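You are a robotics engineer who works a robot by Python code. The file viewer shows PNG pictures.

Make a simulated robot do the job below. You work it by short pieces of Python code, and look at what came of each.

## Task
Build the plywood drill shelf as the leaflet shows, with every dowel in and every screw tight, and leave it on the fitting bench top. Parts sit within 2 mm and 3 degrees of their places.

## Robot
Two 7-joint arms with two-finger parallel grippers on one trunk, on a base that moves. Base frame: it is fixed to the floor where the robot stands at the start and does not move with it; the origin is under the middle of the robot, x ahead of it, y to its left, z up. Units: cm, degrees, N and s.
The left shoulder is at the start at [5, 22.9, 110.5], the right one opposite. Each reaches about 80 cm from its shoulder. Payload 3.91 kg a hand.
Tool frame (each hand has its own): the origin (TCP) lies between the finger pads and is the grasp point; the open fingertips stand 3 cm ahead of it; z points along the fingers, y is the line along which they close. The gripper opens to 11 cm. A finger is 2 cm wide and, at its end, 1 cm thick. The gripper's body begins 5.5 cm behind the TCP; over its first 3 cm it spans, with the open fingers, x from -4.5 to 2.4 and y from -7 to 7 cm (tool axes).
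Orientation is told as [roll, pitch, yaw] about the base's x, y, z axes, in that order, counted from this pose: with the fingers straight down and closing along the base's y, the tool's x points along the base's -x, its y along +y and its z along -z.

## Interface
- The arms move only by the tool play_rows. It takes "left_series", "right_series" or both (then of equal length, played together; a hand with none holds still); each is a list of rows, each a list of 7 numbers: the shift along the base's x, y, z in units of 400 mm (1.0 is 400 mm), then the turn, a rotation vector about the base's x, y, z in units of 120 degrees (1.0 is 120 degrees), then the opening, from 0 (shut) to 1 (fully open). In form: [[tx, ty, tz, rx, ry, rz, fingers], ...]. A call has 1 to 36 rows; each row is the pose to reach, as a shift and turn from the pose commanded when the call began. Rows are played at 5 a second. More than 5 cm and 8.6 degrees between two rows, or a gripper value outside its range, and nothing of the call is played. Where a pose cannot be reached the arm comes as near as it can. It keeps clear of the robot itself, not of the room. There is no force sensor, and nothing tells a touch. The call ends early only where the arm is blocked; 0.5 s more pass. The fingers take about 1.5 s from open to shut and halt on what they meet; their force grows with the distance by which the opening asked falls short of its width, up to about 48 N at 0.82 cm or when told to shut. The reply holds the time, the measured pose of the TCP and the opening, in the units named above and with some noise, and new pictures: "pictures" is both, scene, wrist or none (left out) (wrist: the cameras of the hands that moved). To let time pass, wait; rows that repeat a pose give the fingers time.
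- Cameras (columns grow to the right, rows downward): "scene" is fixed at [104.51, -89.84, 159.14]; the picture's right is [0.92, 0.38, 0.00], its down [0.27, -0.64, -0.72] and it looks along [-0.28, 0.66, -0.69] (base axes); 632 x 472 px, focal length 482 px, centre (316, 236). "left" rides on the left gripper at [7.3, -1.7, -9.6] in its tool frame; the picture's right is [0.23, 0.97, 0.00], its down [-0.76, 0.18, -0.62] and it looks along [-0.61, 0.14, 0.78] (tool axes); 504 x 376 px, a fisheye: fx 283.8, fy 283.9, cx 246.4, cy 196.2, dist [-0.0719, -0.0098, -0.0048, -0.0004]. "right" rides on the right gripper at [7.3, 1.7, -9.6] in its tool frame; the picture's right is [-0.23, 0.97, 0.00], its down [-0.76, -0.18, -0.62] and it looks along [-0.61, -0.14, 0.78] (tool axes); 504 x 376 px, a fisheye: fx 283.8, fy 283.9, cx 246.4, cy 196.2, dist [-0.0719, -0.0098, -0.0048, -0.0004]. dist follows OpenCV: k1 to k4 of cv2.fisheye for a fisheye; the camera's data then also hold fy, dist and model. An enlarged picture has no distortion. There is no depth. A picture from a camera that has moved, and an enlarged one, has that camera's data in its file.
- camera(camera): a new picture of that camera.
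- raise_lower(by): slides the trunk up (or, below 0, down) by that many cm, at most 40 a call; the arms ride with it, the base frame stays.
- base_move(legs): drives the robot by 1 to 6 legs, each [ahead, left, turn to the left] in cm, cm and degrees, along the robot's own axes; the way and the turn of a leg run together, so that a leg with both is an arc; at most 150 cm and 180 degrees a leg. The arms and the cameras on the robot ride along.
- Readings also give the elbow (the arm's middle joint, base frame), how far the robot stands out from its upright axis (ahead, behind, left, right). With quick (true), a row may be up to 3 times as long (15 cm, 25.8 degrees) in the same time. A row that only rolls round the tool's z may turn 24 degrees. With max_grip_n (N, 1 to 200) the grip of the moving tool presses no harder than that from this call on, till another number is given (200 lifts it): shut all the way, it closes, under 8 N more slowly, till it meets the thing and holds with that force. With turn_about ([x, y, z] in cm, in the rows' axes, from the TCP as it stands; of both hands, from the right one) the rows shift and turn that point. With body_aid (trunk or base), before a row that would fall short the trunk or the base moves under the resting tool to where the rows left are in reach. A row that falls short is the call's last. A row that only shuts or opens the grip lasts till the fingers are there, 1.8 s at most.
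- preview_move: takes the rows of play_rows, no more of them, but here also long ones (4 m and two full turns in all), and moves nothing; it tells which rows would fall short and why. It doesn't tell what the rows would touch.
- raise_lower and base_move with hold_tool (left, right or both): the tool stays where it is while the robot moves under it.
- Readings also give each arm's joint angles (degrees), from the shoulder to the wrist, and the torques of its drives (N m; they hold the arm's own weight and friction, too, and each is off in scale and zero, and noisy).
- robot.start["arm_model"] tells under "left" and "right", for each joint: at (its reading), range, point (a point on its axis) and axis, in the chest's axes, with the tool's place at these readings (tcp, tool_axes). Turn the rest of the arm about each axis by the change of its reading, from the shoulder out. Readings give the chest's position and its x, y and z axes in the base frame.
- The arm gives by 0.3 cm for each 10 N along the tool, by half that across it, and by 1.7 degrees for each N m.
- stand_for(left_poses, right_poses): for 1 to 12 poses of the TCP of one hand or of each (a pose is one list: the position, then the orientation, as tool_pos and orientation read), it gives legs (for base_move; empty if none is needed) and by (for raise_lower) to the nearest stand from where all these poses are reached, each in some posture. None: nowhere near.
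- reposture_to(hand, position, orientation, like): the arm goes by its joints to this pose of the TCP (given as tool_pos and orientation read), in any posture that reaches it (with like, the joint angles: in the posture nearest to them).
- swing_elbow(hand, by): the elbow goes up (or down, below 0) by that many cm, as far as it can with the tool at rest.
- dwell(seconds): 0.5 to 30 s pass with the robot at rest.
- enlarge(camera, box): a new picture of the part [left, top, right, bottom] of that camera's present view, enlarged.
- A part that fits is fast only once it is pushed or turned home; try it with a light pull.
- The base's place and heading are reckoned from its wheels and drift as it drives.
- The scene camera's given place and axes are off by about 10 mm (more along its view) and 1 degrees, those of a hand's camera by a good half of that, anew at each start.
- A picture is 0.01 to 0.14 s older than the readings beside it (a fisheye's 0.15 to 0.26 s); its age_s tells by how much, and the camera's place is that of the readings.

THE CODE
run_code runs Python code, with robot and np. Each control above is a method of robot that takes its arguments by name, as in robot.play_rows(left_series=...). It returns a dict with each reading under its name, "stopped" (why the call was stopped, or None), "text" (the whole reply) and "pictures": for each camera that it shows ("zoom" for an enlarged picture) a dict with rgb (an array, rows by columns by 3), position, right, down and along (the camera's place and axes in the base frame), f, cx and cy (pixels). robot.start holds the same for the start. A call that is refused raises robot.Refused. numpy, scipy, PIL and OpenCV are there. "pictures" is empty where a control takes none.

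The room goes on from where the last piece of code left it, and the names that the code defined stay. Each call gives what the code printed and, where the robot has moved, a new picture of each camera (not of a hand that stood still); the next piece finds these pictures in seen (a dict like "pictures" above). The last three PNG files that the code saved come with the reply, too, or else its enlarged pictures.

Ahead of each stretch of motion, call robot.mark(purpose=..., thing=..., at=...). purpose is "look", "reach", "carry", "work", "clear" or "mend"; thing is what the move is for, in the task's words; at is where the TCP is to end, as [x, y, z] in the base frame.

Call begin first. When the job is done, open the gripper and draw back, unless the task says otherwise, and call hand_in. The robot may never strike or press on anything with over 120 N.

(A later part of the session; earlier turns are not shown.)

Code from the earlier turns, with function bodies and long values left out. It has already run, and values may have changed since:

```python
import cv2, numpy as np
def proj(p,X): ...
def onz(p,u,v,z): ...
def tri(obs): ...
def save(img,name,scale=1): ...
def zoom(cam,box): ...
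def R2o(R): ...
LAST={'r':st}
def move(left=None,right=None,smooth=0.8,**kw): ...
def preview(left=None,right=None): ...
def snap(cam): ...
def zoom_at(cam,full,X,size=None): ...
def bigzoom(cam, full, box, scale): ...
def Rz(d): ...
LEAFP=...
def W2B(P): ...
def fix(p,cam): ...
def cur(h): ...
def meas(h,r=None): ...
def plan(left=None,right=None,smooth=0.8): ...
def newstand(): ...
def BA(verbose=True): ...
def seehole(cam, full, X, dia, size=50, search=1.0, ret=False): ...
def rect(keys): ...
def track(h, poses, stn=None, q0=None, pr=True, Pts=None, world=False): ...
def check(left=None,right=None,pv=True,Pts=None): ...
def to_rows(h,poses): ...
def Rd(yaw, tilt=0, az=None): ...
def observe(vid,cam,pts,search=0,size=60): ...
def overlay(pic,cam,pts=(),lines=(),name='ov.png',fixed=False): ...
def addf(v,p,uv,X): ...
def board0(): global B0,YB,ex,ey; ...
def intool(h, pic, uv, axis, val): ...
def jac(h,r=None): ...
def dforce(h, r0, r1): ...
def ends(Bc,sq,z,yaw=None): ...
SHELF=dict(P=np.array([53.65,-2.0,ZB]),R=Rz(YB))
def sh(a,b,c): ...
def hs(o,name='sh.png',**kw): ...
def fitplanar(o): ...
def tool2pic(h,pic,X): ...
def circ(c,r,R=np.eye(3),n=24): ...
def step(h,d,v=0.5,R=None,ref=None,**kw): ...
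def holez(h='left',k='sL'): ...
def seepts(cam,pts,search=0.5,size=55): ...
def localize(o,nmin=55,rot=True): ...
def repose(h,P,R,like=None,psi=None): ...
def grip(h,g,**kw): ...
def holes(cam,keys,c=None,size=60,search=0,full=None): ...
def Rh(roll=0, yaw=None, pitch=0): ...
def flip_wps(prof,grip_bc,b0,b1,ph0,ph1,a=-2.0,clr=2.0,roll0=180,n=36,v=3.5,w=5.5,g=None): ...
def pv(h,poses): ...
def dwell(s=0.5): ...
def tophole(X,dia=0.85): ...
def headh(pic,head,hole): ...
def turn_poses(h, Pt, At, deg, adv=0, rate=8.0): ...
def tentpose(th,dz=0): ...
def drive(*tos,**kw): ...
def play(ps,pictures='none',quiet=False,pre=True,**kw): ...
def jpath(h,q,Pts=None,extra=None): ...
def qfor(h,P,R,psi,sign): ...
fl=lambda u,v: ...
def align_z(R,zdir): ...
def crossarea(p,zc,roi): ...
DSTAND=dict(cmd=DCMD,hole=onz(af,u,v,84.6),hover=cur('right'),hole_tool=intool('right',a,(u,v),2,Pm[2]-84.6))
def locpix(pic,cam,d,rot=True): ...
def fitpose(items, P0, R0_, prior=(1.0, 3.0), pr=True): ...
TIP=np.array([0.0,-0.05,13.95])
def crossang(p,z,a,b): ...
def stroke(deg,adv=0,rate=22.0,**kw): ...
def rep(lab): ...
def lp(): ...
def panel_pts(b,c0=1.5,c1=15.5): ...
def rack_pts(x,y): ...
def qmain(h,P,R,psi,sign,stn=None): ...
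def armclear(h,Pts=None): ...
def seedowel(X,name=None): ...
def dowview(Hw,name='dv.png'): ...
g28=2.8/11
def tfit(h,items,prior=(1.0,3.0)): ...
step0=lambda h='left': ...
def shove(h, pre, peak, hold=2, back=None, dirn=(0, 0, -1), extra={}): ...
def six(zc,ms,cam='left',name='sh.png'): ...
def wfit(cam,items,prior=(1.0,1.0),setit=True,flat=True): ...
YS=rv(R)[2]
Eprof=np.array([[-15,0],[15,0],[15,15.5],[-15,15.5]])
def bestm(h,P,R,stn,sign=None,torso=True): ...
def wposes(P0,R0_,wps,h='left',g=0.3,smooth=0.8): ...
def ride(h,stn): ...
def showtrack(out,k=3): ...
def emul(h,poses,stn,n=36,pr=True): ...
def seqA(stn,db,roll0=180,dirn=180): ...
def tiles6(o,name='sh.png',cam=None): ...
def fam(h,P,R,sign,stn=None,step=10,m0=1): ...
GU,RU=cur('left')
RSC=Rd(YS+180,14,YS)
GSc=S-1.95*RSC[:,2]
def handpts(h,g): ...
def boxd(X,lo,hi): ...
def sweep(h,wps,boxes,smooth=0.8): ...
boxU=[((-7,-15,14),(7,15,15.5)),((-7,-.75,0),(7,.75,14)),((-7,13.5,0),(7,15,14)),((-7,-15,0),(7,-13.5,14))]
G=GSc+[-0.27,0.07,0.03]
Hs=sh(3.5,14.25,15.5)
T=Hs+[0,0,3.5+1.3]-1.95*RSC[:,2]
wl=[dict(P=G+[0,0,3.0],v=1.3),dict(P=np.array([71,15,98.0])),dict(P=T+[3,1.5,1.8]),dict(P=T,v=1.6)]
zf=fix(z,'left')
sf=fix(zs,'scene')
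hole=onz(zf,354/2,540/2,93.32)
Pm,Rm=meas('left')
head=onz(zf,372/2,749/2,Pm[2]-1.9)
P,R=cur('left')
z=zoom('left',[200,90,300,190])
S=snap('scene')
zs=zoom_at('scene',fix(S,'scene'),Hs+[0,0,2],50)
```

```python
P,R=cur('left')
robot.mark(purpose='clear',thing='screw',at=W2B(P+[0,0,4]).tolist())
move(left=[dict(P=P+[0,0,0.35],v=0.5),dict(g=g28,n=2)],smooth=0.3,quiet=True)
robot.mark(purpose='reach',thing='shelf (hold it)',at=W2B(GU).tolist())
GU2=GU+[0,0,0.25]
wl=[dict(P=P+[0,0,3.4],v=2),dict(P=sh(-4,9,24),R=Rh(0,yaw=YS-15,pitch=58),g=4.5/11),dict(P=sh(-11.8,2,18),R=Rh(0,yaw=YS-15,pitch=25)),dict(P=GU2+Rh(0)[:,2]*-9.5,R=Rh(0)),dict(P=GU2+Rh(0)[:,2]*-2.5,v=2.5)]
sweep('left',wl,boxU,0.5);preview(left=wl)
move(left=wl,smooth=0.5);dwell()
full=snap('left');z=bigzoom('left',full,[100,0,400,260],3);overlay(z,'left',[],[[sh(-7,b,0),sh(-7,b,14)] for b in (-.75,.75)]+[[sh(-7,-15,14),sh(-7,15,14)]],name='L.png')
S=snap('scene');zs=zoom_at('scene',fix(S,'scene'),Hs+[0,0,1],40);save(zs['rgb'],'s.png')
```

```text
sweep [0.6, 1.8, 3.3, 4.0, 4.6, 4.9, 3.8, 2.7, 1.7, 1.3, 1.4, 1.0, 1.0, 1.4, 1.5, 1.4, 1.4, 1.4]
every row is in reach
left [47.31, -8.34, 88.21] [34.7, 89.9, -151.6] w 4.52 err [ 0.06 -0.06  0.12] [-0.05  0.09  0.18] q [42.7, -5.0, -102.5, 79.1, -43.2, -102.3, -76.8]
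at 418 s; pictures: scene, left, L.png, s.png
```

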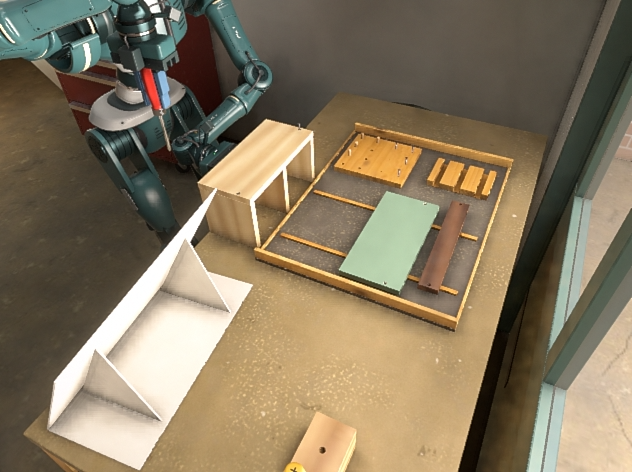

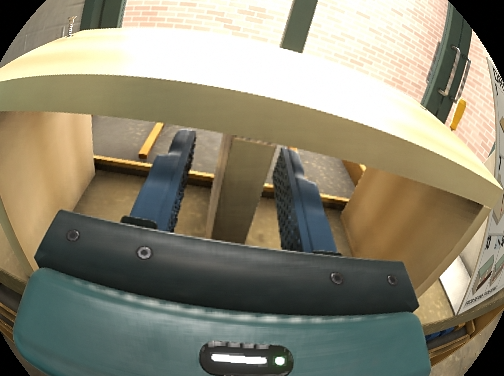

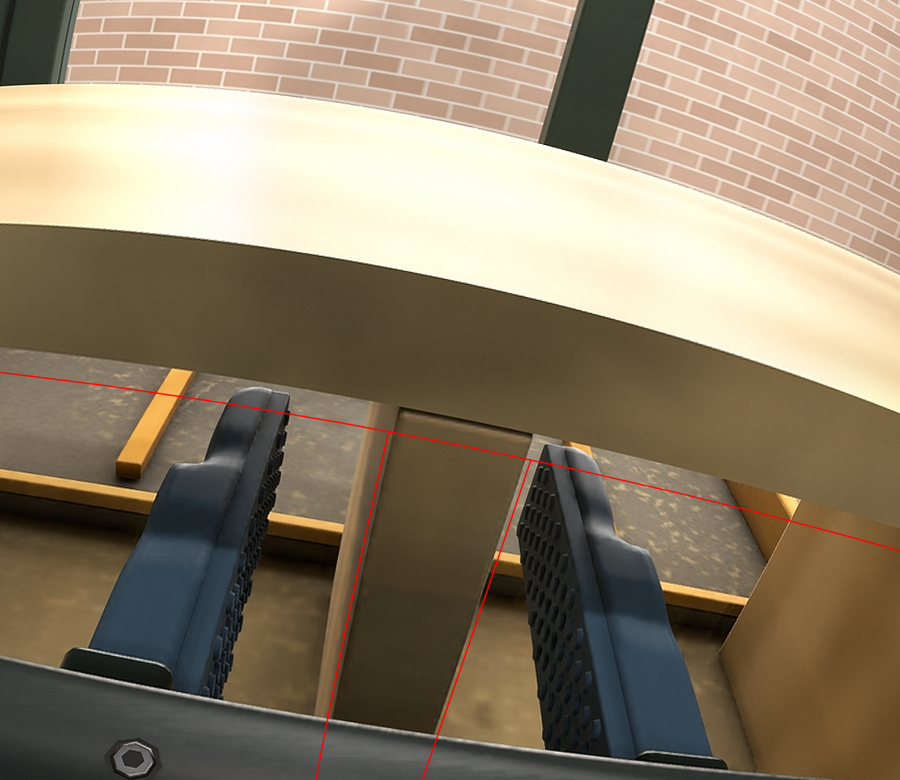

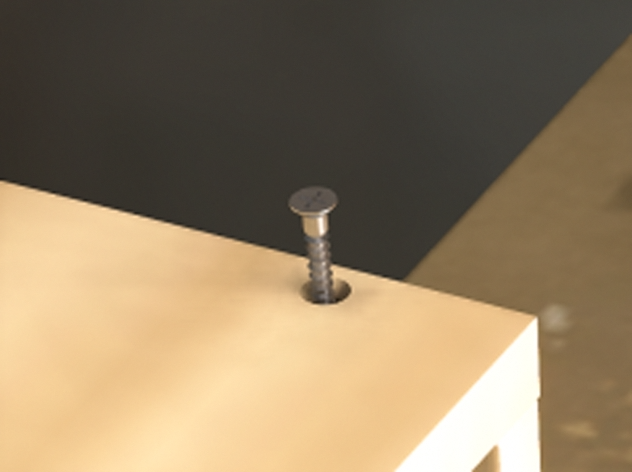

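```python
P,R=cur('left')
move(left=[dict(P=GU2+[0,-0.05,0],v=1.3),dict(g=0.0,n=3)],smooth=0.3);dwell()
Hs=np.array([57.84,6.72,93.32])
full=snap('left');zl=zoom_at('left',fix(full,'left'),Hs+[0,0,1],40)
S=snap('scene');zs=zoom_at('scene',fix(S,'scene'),Hs+[0,0,1],40)
save(np.concatenate([overlay(zl,'left',[Hs,Hs+[0,0,1.7]],name=None)[:472],overlay(zs,'scene',[Hs,Hs+[0,0,1.7]],name=None)],1),'s.png')
print(LAST['r']['right_joint angles'],R2o(cur('right')[1]))
for yaw in (-20,0,20,40):
    T=Hs+[0,0,1.7+1.2+13.95];wr=[dict(P=np.array([50,-8,116.]),R=Rd((yaw-88)/2)),dict(P=T+[0,0,1.0],R=Rd(yaw)),dict(P=T,v=1)]
    track('right',plan(right=wr)['right'],Pts=LEAFP)
```

```text
left [49.86, -8.77, 88.24] [-59.3, 89.9, 114.4] w 1.5 err [ 0.13 -0.16  0.15] [0.09 0.04 0.18] q [44.1, -4.7, -100.9, 76.2, -42.0, -98.7, -75.9]
[122.0, 56.8, -98.6, 105.9, -68.2, 103.0, -53.6] [ -0.1   -0.2  -87.78]
right n 12 min margin 13.5 min clear 20.0 max jump 8 end q [105.0, -3.0, -94.0, 62.0, -74.0, 93.0, -107.0] E [ 38.4 -16.1 127.1] psi 78.0
right n 15 min margin 13.4 min clear 20.0 max jump 8 end q [105.0, -3.0, -94.0, 62.0, -74.0, 93.0, -127.0] E [ 38.4 -16.1 127.1] psi 78.0
right n 18 min margin 13.4 min clear 19.9 max jump 8 end q [104.0, -3.0, -92.0, 62.0, -76.0, 94.0, -146.0] E [ 38.5 -16.2 126.6] psi 80.0
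right n 21 min margin 6.1 min clear 19.9 max jump 8 end q [101.0, -3.0, -87.0, 62.0, -81.0, 97.0, -166.0] E [ 38.9 -16.3 125.2] psi 86.0
at 421 s; pictures: scene, left, s.png
```

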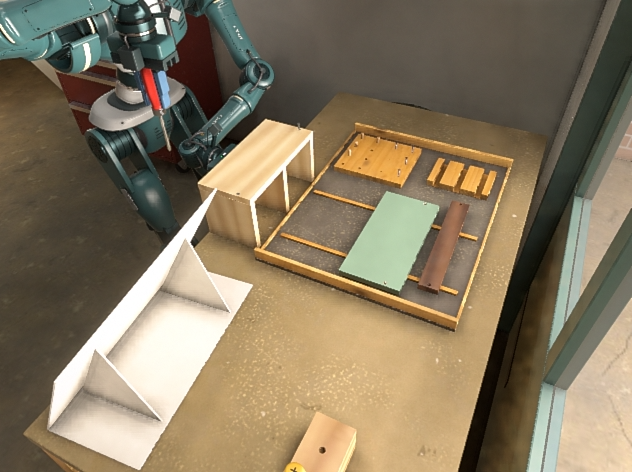

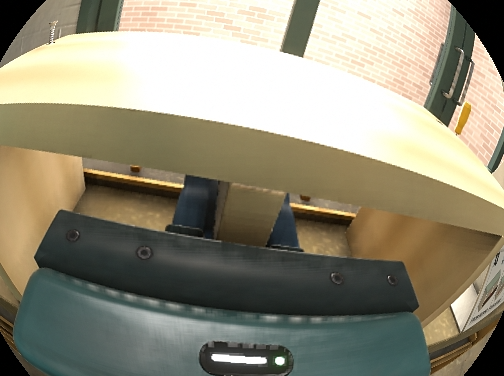

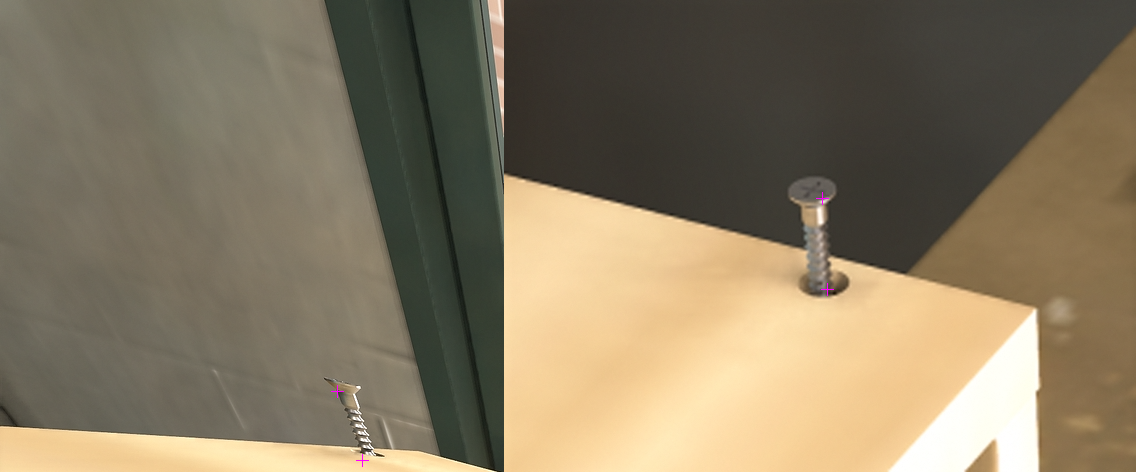

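```python
lf=fix(zl,'left');sf=fix(zs,'scene')
hd,e1=tri([(lf,343,381),(sf,308,190)]);ho,e2=tri([(lf,370,454),(sf,320,283)]);print(hd,e1,ho,e2,hd-ho)
HD=Hs+(hd-ho);RV=Rd(38)
T=HD+[0,0,1.2]-RV@TIP
robot.mark(purpose='carry',thing='screwdriver (to the screw)',at=W2B(T+[0,0,-1.5]).tolist())
wr=[dict(P=np.array([51,-8,116.]),R=Rd(-25),w=8.3),dict(P=T+[0,0,1.5],R=RV,w=8.3),dict(P=T,v=1)]
move(right=wr);dwell();r0=LAST['r']
def twoview(X,size=40,name='s.png',cam='left'):
    full=snap(cam);zl=zoom_at(cam,fix(full,cam),X,size);S=snap('scene');zs=zoom_at('scene',fix(S,'scene'),X,size)
    save(np.concatenate([zl['rgb'],np.pad(zs['rgb'],((0,zl['rgb'].shape[0]-zs['rgb'].shape[0]),(0,0),(0,0)))],1),name);return zl,zs
zl,zs=twoview(HD)
zr=zoom_at('right',fix(snap('right'),'right'),HD,50);save(zr['rgb'],'r.png')
```

```text
[57.82  6.44 95.3 ] [0.0038509933425221296, 0.0038509933425162827] [57.92  6.49 93.55] [0.024738741753023336, 0.02473874175303178] [-0.1  -0.04  1.75]
right [56.79, 4.92, 110.27] [0.0, -0.4, 35.5] w 2.67 err [0.09 0.02 0.05] [ 0.23 -0.33 -0.08] q [102.7, -2.6, -89.7, 62.9, -78.7, 95.2, -163.5]
at 425 s; pictures: scene, right, left, s.png, r.png
```

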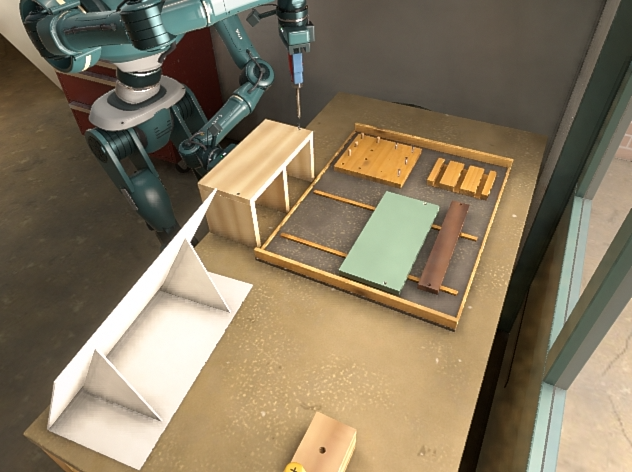

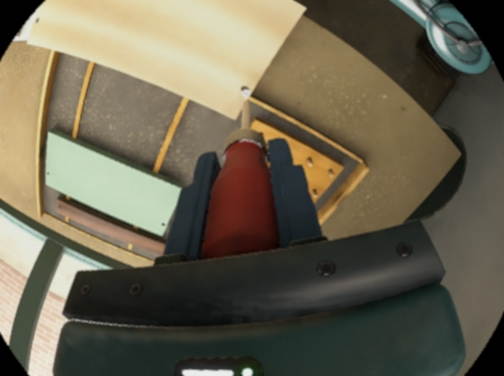

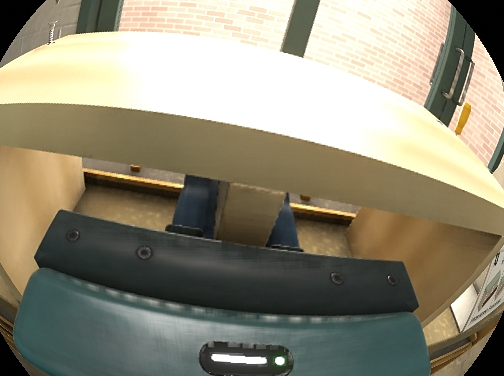

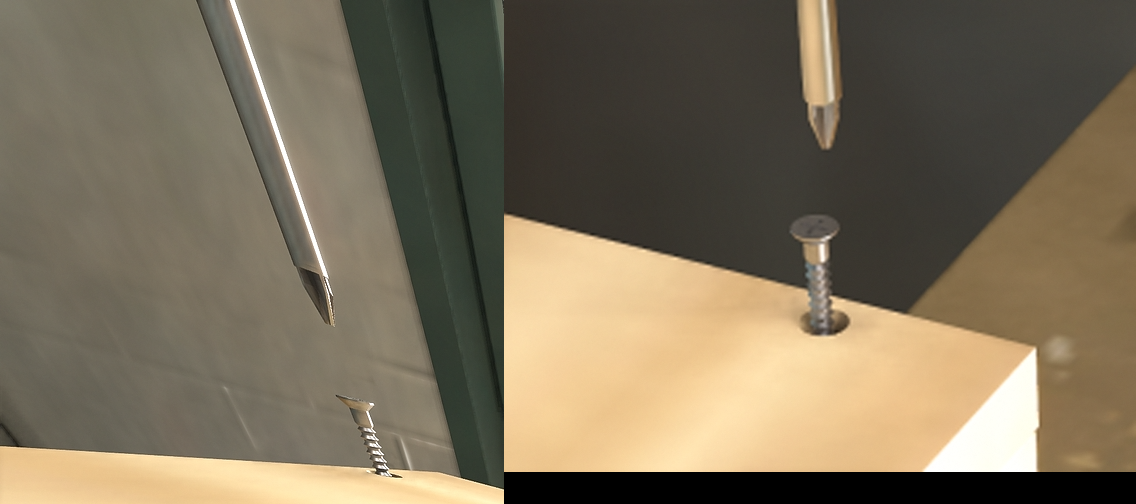

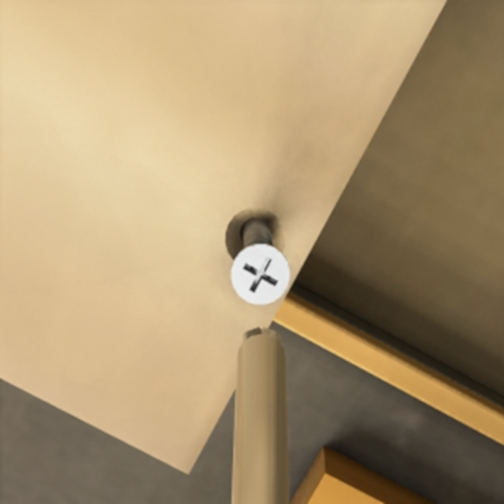

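```python
lf=fix(zl,'left');sf=fix(zs,'scene')
hd,e1=tri([(lf,355,399),(sf,311,227)]);tp_,e2=tri([(lf,333,326),(sf,322,150)]);d=hd-tp_;print(hd,e1,tp_,e2,d)
ht=intool('right',zr,(260,274),2,TIP[2]-d[2]);print('right cam',meas('right')[1]@(ht-TIP))
P,R=cur('right');d2=meas('right')[1]@(ht-TIP);dd=(d*0.65+d2*0.35)*[1,1,0];print(dd)
robot.mark(purpose='work',thing='screw',at=W2B(P+[0,0,-3.2]).tolist())
move(right=[dict(P=P+dd+[0,0,-0.7],v=0.6),dict(P=P+dd+[0,0,d[2]-0.2-0.45],v=0.4)],smooth=0.3,quiet=True);dwell();step0('right')
zl,zs=twoview(HD)
```

```text
[57.81  6.57 95.27] [0.010408435067504364, 0.010408435067509469] [58.06  6.63 96.71] [0.0023308278905720924, 0.002330827890571579] [-0.24 -0.06 -1.44]
right cam [-0.06  0.07 -1.44]
[-0.18 -0.01 -0.  ]
cmd [ 57.53   6.7  108.13] meas [ 57.62   6.68 108.62] err [ 0.09 -0.02  0.49] rot [ 0.17 -0.38 -0.18] F [-0.2  0.5 -8.7 -0.1 -0.1 -0. ]
at 427 s; pictures: scene, right, left, s.png
```

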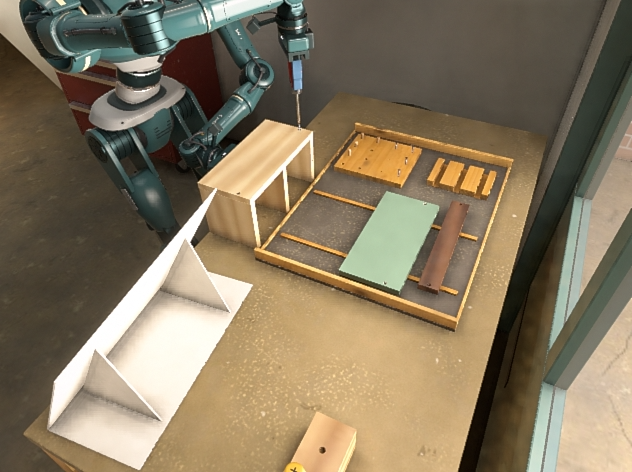

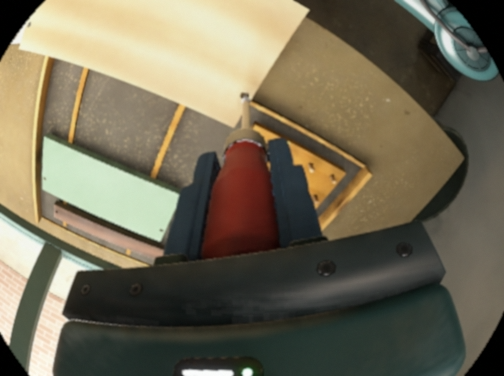

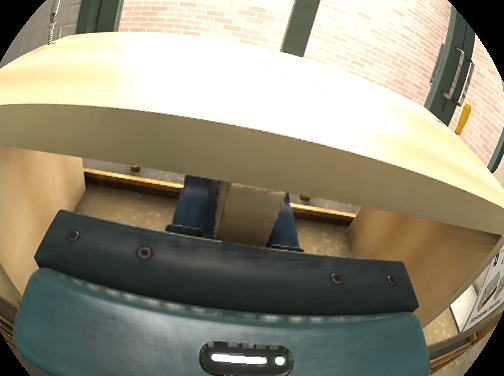

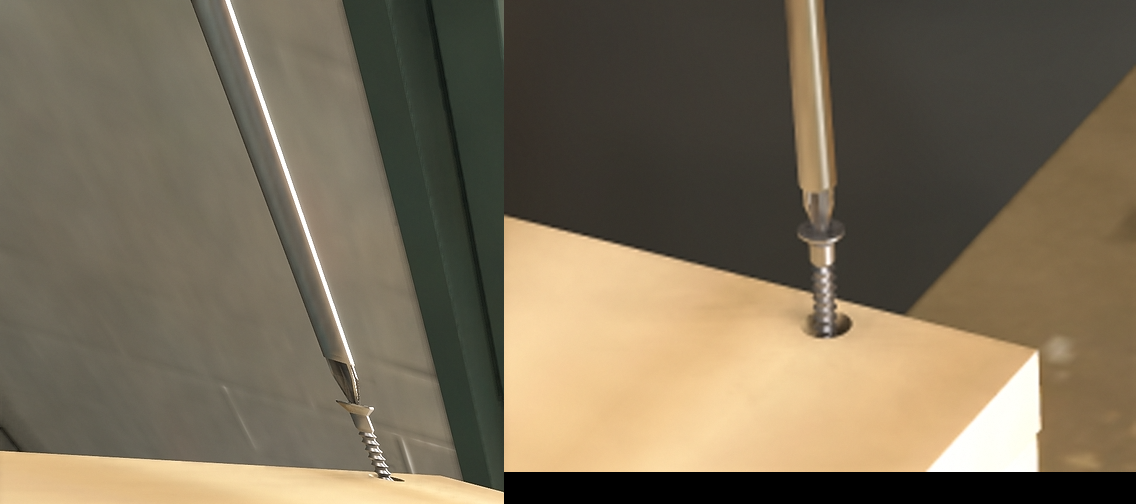

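```python
def proud(show=None):
    pass
pics=[]
def sidepic(X=None,size=22):
    S=snap('scene');return zoom_at('scene',fix(S,'scene'),HD if X is None else X,size)['rgb'][60:460,216:416]
pics.append(sidepic(Hs+[0,0,1],30))
for i in range(2):
    stroke(318,0.2,rate=23);rep('fwd');pics.append(sidepic(Hs+[0,0,1],30))
    stroke(-318,0,rate=23);rep('back');pics.append(sidepic(Hs+[0,0,1],30))
save(np.concatenate(pics,1),'s.png')
```

```text
fwd t 430.5 z 108.4 err [ 0.03 -0.14  0.47] rot [-0.01 -0.61  0.12] J7 148.0 T7 0.04 w 2.67
back t 433.9 z 108.33 err [ 0.17 -0.01  0.4 ] rot [-0.25 -0.32 -0.28] J7 -162.6 T7 -0.09 w 2.67
fwd t 437.2 z 108.14 err [ 0.12 -0.16  0.41] rot [-0.3  -0.56  0.12] J7 147.7 T7 0.05 w 2.67
back t 440.9 z 108.14 err [ 0.07 -0.12  0.41] rot [-0.25 -0.32 -0.18] J7 -162.7 T7 -0.1 w 2.67
at 441 s; pictures: scene, right, left, s.png
```

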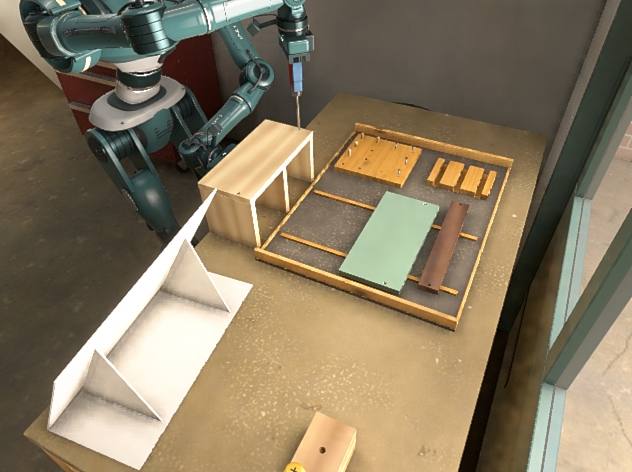

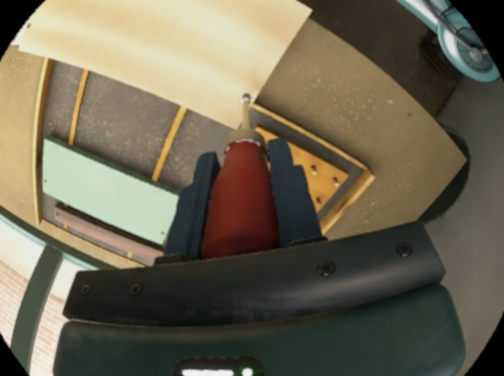

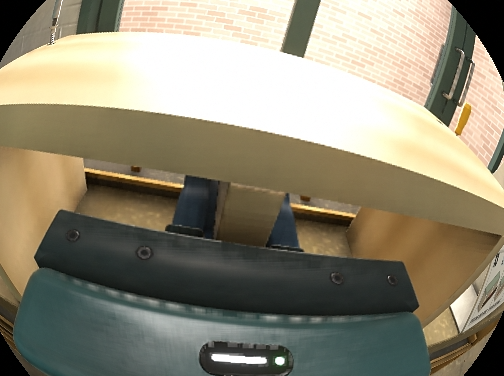

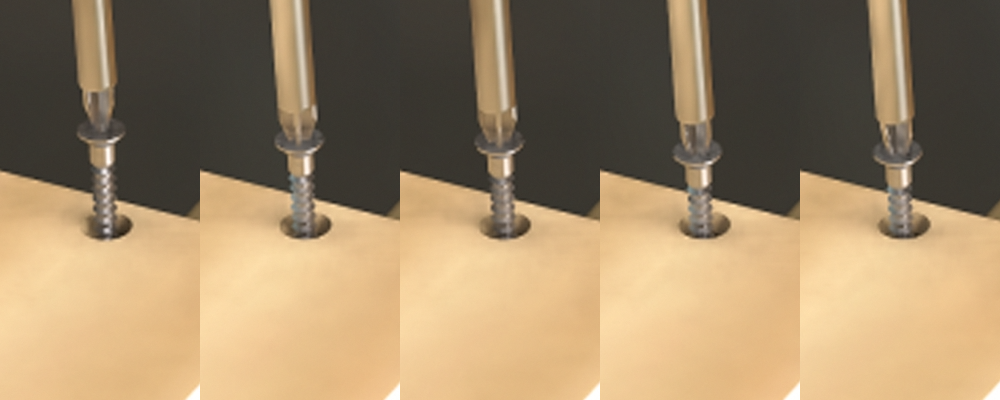

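```python
pics=[]
for i in range(7):
    stroke(320,0.16+0.09,rate=23);rep('fwd');pics.append(sidepic(Hs+[0,0,1],30)[50:300,25:185])
    if LAST['r']['right_joint torques'][6]>0.5: break
    stroke(-320,0,rate=23)
rep('end');save(np.concatenate(pics,1),'s.png')
```

```text
fwd t 444.2 z 108.01 err [ 0.09 -0.26  0.53] rot [-0.24 -0.66  0.32] J7 150.5 T7 0.13 w 2.67
fwd t 451.0 z 107.87 err [ 0.01 -0.16  0.64] rot [-0.19 -0.88  0.12] J7 150.9 T7 0.1 w 2.67
fwd t 457.9 z 107.68 err [ 0.08 -0.2   0.7 ] rot [-0.12 -0.59  0.32] J7 150.8 T7 0.17 w 2.67
fwd t 464.8 z 107.57 err [ 0.2  -0.17  0.84] rot [-0.16 -0.78  0.32] J7 151.1 T7 0.19 w 2.67
fwd t 471.6 z 107.36 err [ 0.26 -0.17  0.88] rot [-0.28 -0.86  0.52] J7 151.4 T7 0.31 w 2.67
fwd t 478.3 z 107.34 err [ 0.1  -0.12  1.11] rot [-0.04 -0.71  0.72] J7 151.2 T7 0.35 w 2.67
fwd t 485.0 z 107.01 err [ 0.14 -0.1   1.03] rot [-0.16 -0.78  0.62] J7 152.3 T7 0.26 w 2.67
end t 488.5 z 107.08 err [-0.01 -0.24  1.1 ] rot [ 0.29 -0.54 -0.38] J7 -162.0 T7 -0.1 w 2.67
at 488 s; pictures: scene, right, left, s.png
```

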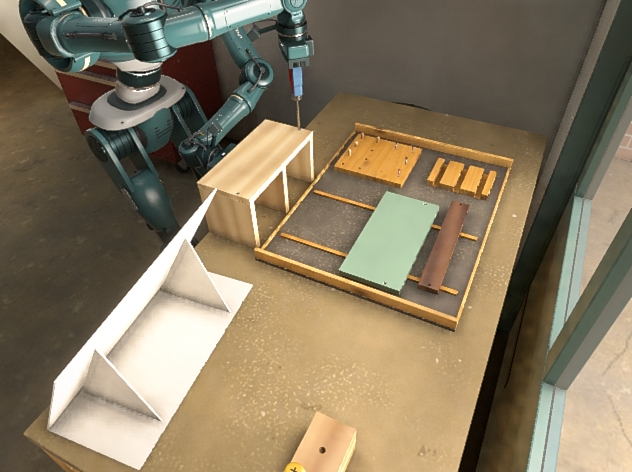

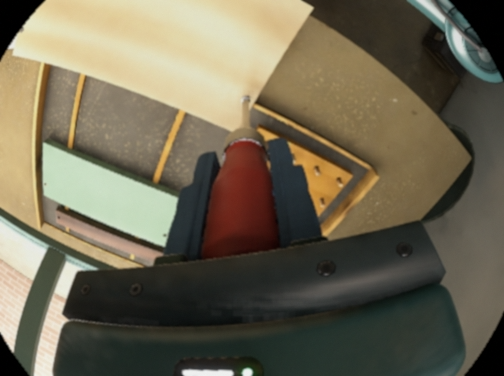

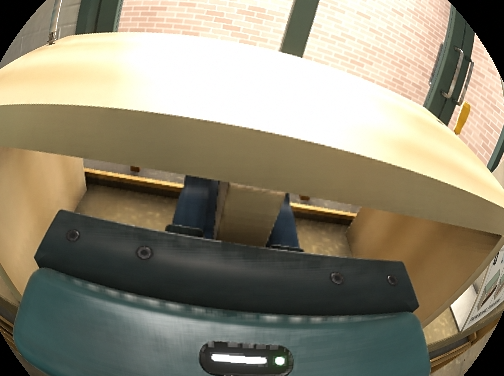

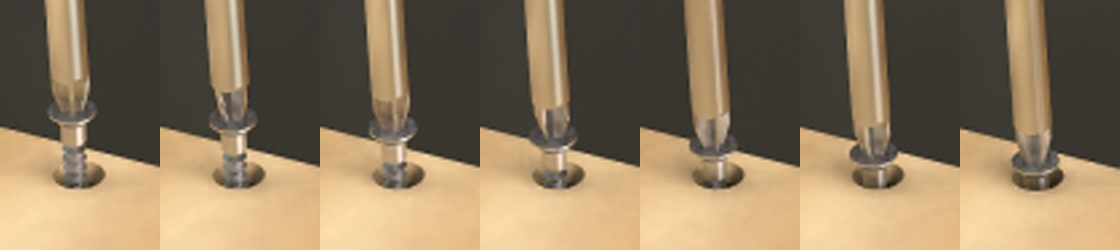

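```python
def lside(X,size=16):
    full=snap('left');ff=fix(full,'left');u,v=proj(ff,X);sx=size
    return bigzoom('left',full,[u-sx,max(0,v-sx),u+sx,max(0,v-sx)+1.5*sx],400/(2*sx))['rgb']
save(np.concatenate([lside(Hs+[0,0,0.3]),cv2.resize(sidepic(Hs+[0,0,0.2],16)[100:300],(300,300))],1),'s.png',2)
```

```text
at 488 s; pictures: s.png
```

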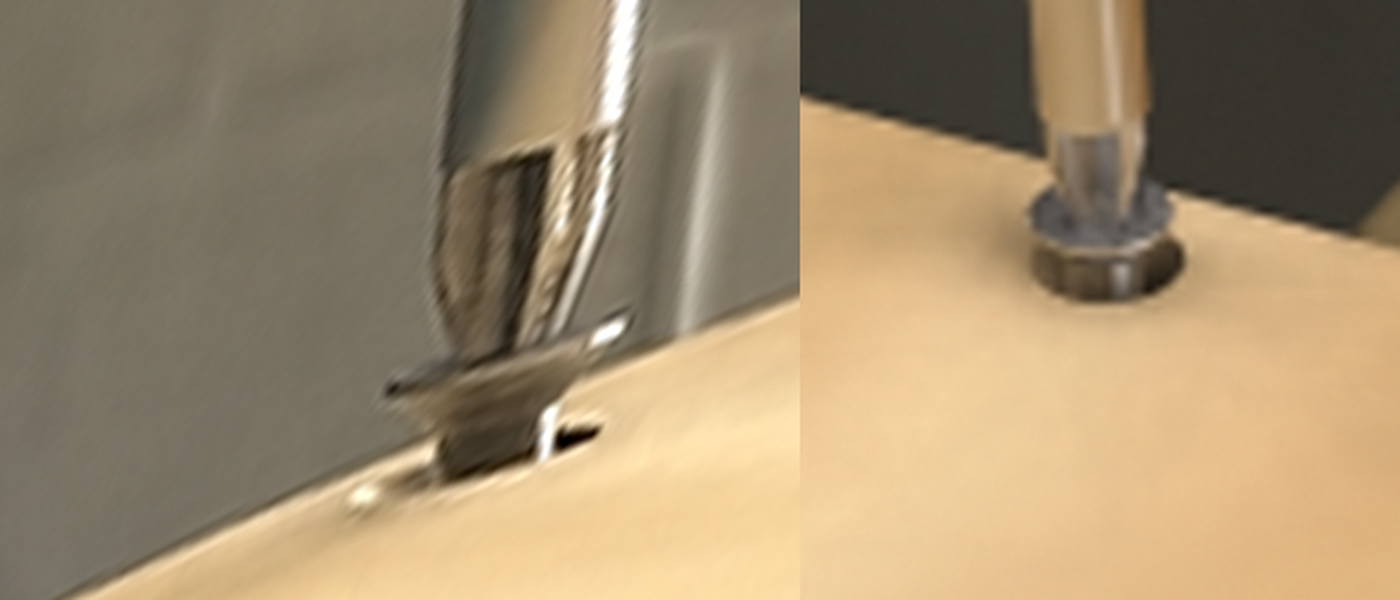

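```python
T7=lambda:LAST['r']['right_joint torques'][6]
stroke(320,0.16+0.15,rate=23);rep('fwd');p1=lside(Hs+[0,0,0.3]);stroke(-320,0,rate=23)
stroke(200,0.1+0.2,rate=20);rep('fwd');p2=lside(Hs+[0,0,0.3])
save(np.concatenate([p1,p2],1),'s.png')
```

```text
fwd t 491.8 z 106.9 err [-0.01 -0.09  1.23] rot [-0.08 -0.9   0.72] J7 152.4 T7 0.37 w 2.67
fwd t 497.7 z 106.92 err [0.21 0.05 1.55] rot [ 0.06 -0.82  0.92] J7 35.1 T7 0.37 w 2.67
at 498 s; pictures: scene, right, left, s.png
```

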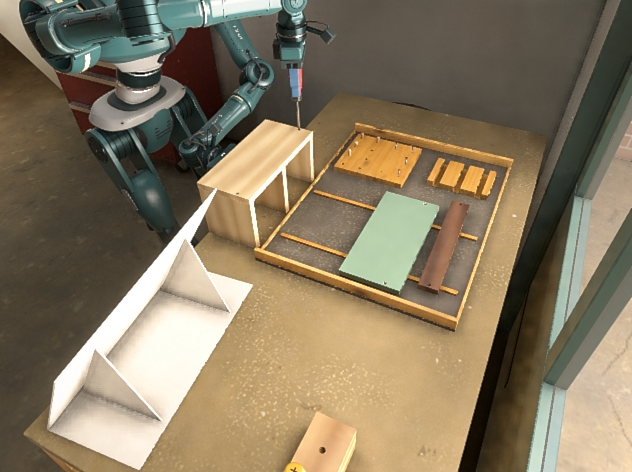

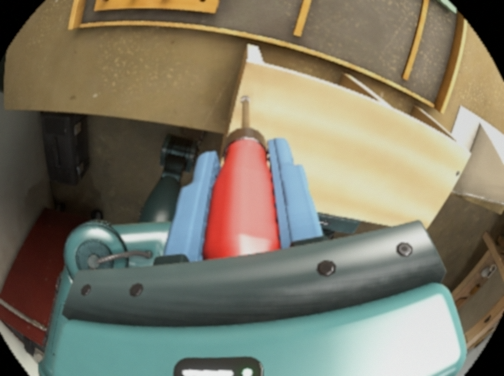

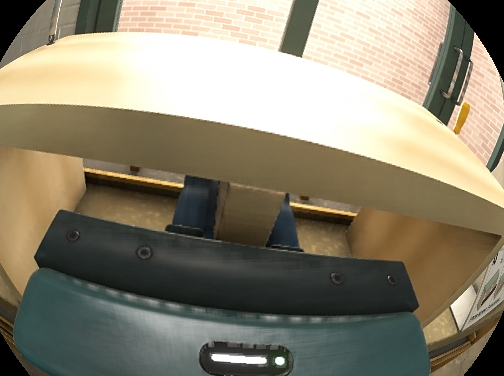

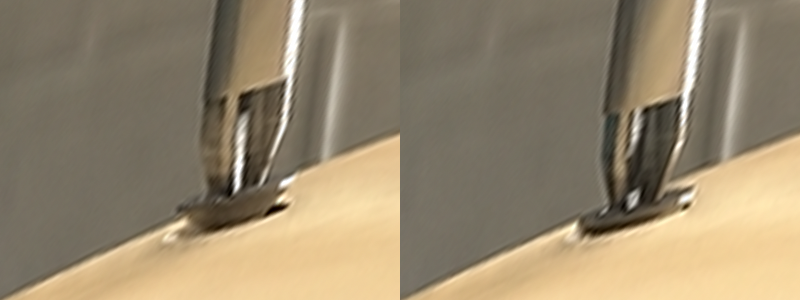

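```python
def finish(first=0,stepd=20,lim=0.62,nmax=12,X=None,pic=None):
    pics=[]
    if first: stroke(first,first/2000,rate=15);rep('fwd')
    for i in range(nmax):
        if T7()>lim: break
        if LAST['r']['right_joint angles'][6]>165-stepd: stroke(-150,0,rate=23)
        stroke(stepd if T7()<0.46 else 8,0.005,rate=10);rep('step')
        if pic: pics.append(pic())
    return pics
pics=finish(70,20,pic=lambda:lside(Hs+[0,0,0.3])[100:,100:])
save(np.concatenate(pics[-4:],1),'s.png')
```

```text
fwd t 499.3 z 106.89 err [0.21 0.04 1.55] rot [-0.02 -0.78  0.62] J7 103.9 T7 0.37 w 2.67
step t 500.3 z 106.88 err [0.17 0.03 1.55] rot [-0.   -0.95  0.62] J7 123.6 T7 0.33 w 2.67
step t 501.3 z 106.87 err [0.18 0.04 1.54] rot [ 0.07 -1.    0.92] J7 142.7 T7 0.42 w 2.67
step t 502.2 z 106.82 err [ 0.07 -0.17  1.5 ] rot [ 0.06 -0.67  0.62] J7 162.0 T7 0.41 w 2.67
step t 505.2 z 106.81 err [ 0.02 -0.17  1.49] rot [ 0.12 -1.01  0.52] J7 35.7 T7 0.3 w 2.67
step t 506.1 z 106.8 err [ 0.05 -0.14  1.49] rot [ 0.08 -0.8   0.92] J7 55.0 T7 0.31 w 2.67
step t 507.2 z 106.79 err [ 0.04 -0.17  1.48] rot [ 0.08 -0.89  0.63] J7 74.9 T7 0.37 w 2.67
step t 508.3 z 106.78 err [ 0.09 -0.14  1.48] rot [-0.1  -0.71  0.62] J7 94.2 T7 0.39 w 2.67
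step t 509.2 z 106.77 err [ 0.05 -0.12  1.47] rot [ 0.03 -0.89  0.93] J7 113.7 T7 0.61 w 2.67
step t 510.0 z 106.77 err [ 0.08 -0.16  1.48] rot [ 0.06 -0.73  1.32] J7 120.8 T7 0.74 w 2.68
at 510 s; pictures: scene, right, left, s.png
```

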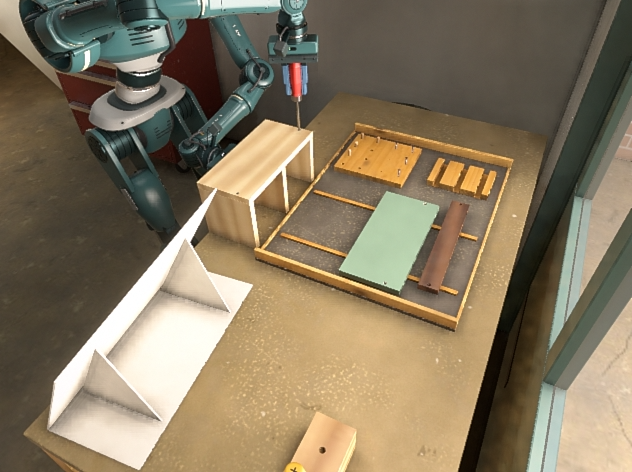

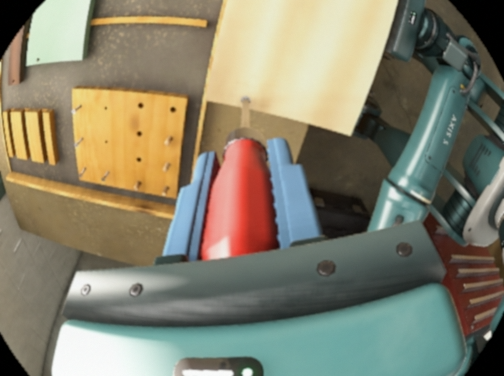

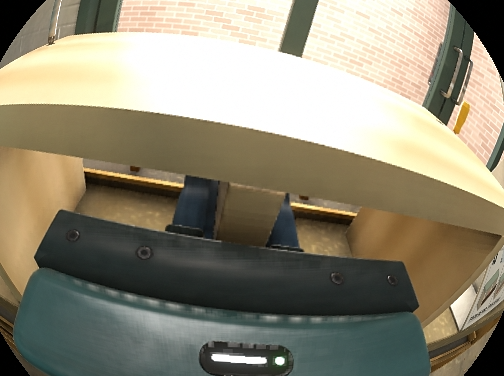

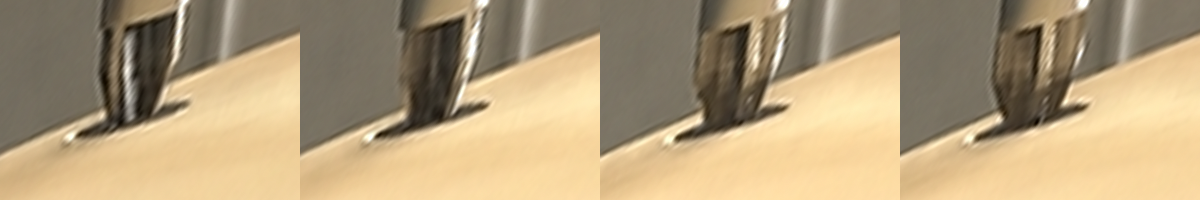

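```python
P,R=cur('right');yaw0=R2o(R)[2];print(yaw0,DSTAND)
robot.mark(purpose='clear',thing='screwdriver',at=W2B([40,-25,118]).tolist())
wr=[dict(P=P+[0,0,1.3],R=Rz(2)@R,v=1.3),dict(P=P+[0,0,4.5],v=2),dict(P=np.array([50,-9,116.]),R=Rd(yaw0+60),w=8.3),dict(P=np.array([40,-25,118.]),R=Rd(yaw0+120),w=8.3)]
check(right=wr)
move(right=wr,smooth=0.5);dwell()
S=snap('scene');sf=fix(S,'scene');save(np.concatenate([zoom_at('scene',sf,Hs,30)['rgb'],zoom_at('scene',sf,sh(7,14,8),80)['rgb']],1),'s.png')
```

```text
109.99999999999996 {'cmd': (array([ 92.53, -62.76,  92.31]), array([[ 0.09,  1.  , -0.01],
       [ 1.  , -0.09, -0.03],
       [-0.03, -0.01, -1.  ]])), 'hole': array([ 92.27, -62.98,  84.6 ]), 'hover': (array([ 92.6 , -62.51, 101.81]), array([[ 0.09,  1.  , -0.01],
       [ 1.  , -0.09, -0.03],
       [-0.03, -0.01, -1.  ]])), 'hole_tool': array([ 0.14, -0.13, 17.23])}
right n 18 min margin 10.0 min clear 22.1 max jump 11 end q [125.0, 61.0, -98.0, 111.0, -66.0, 105.0, -10.0] E [ 16.7 -42.  128.5] psi 90.0
every row is in reach
right [37.74, -26.1, 118.09] [0.2, -0.1, -132.6] w 2.67 err [ 0.08 -0.06  0.09] [-0.21 -0.08 -0.18] q [119.0, 61.3, -90.8, 110.8, -67.6, 107.7, -8.4]
at 515 s; pictures: scene, right, left, s.png
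```

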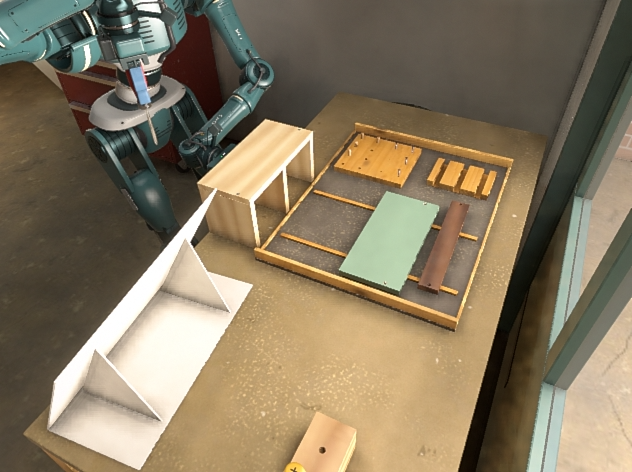

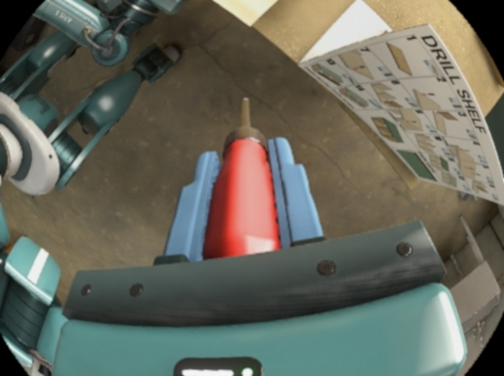

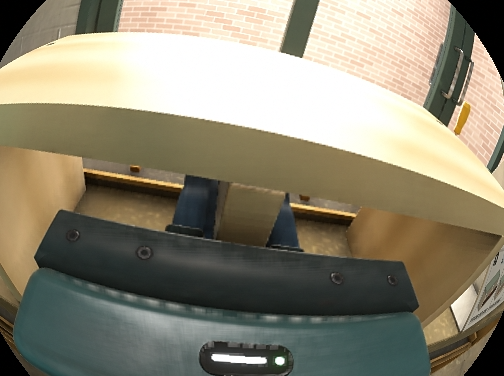

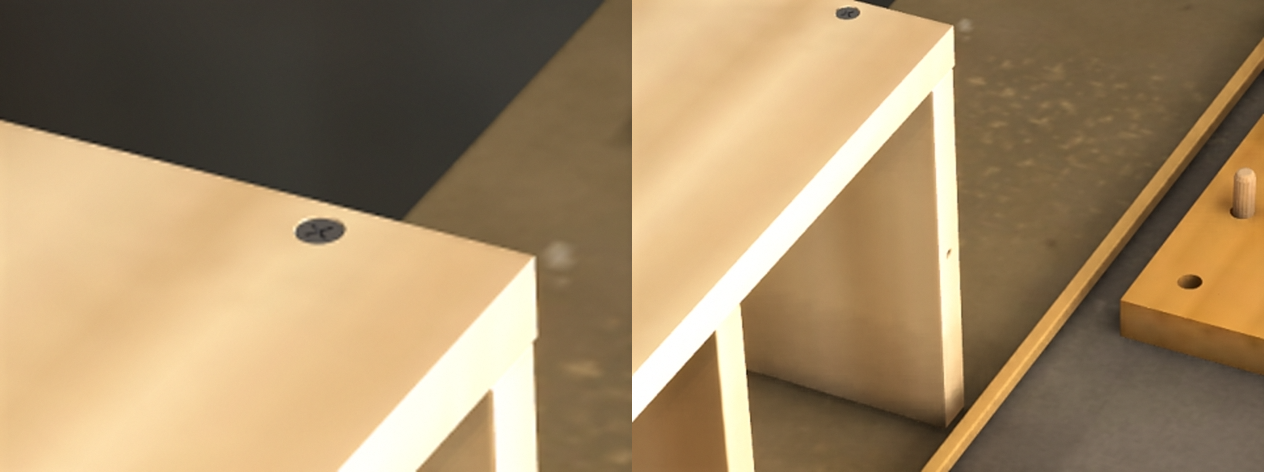

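```python
P,R=cur('left');L=SHELF['R'].T@(P-SHELF['P']);print(L)
r0=LAST['r'];CG2=15.5-(L[2]+0.13);B1=L[1]+5.4
fw=[dict(P=P+[-0.35,0,2.3],v=1.2)]+flip_wps(Eprof,np.array([0,CG2]),L[1],B1,180,0,a=L[0]-0.4,clr=2.35)[1:]
fw+=[dict(P=sh(L[0],B1,CG2+0.6),v=1.2),dict(P=sh(L[0],B1,CG2-0.2),v=0.4)]
robot.mark(purpose='carry',thing='shelf (turn it upright)',at=W2B(fw[-1]['P']).tolist())
out=track('left',plan(left=fw)['left'],Pts=LEAFP)
move(left=fw,smooth=0.6);dwell();step0()
S=snap('scene');zs=zoom_at('scene',fix(S,'scene'),sh(0,5,8),170);save(zs['rgb'],'s.png',2)
```

```text
[-1.9   0.01 10.27]
left n 40 min margin 13.6 min clear 20.3 max jump 8 end q [25.0, 4.0, -83.0, 76.0, -66.0, -84.0, 103.0] E [30.7 28.4 91.2] psi -142.0
left [50.48, -3.38, 83.41] [143.2, -90.0, -149.7] w 1.5 err [ 0.14 -0.13  0.69] [ 0.   -0.   -0.02] q [19.3, 2.4, -74.7, 77.0, -72.5, -78.2, 99.7]
cmd [51.7  -1.7  82.72] meas [51.85 -1.83 83.4 ] err [ 0.14 -0.14  0.68] rot [ 0.06 -0.08  0.08] F [-10.4   4.1   0.5  -0.    0.4  -1.3]
at 524 s; pictures: scene, left, s.png
```

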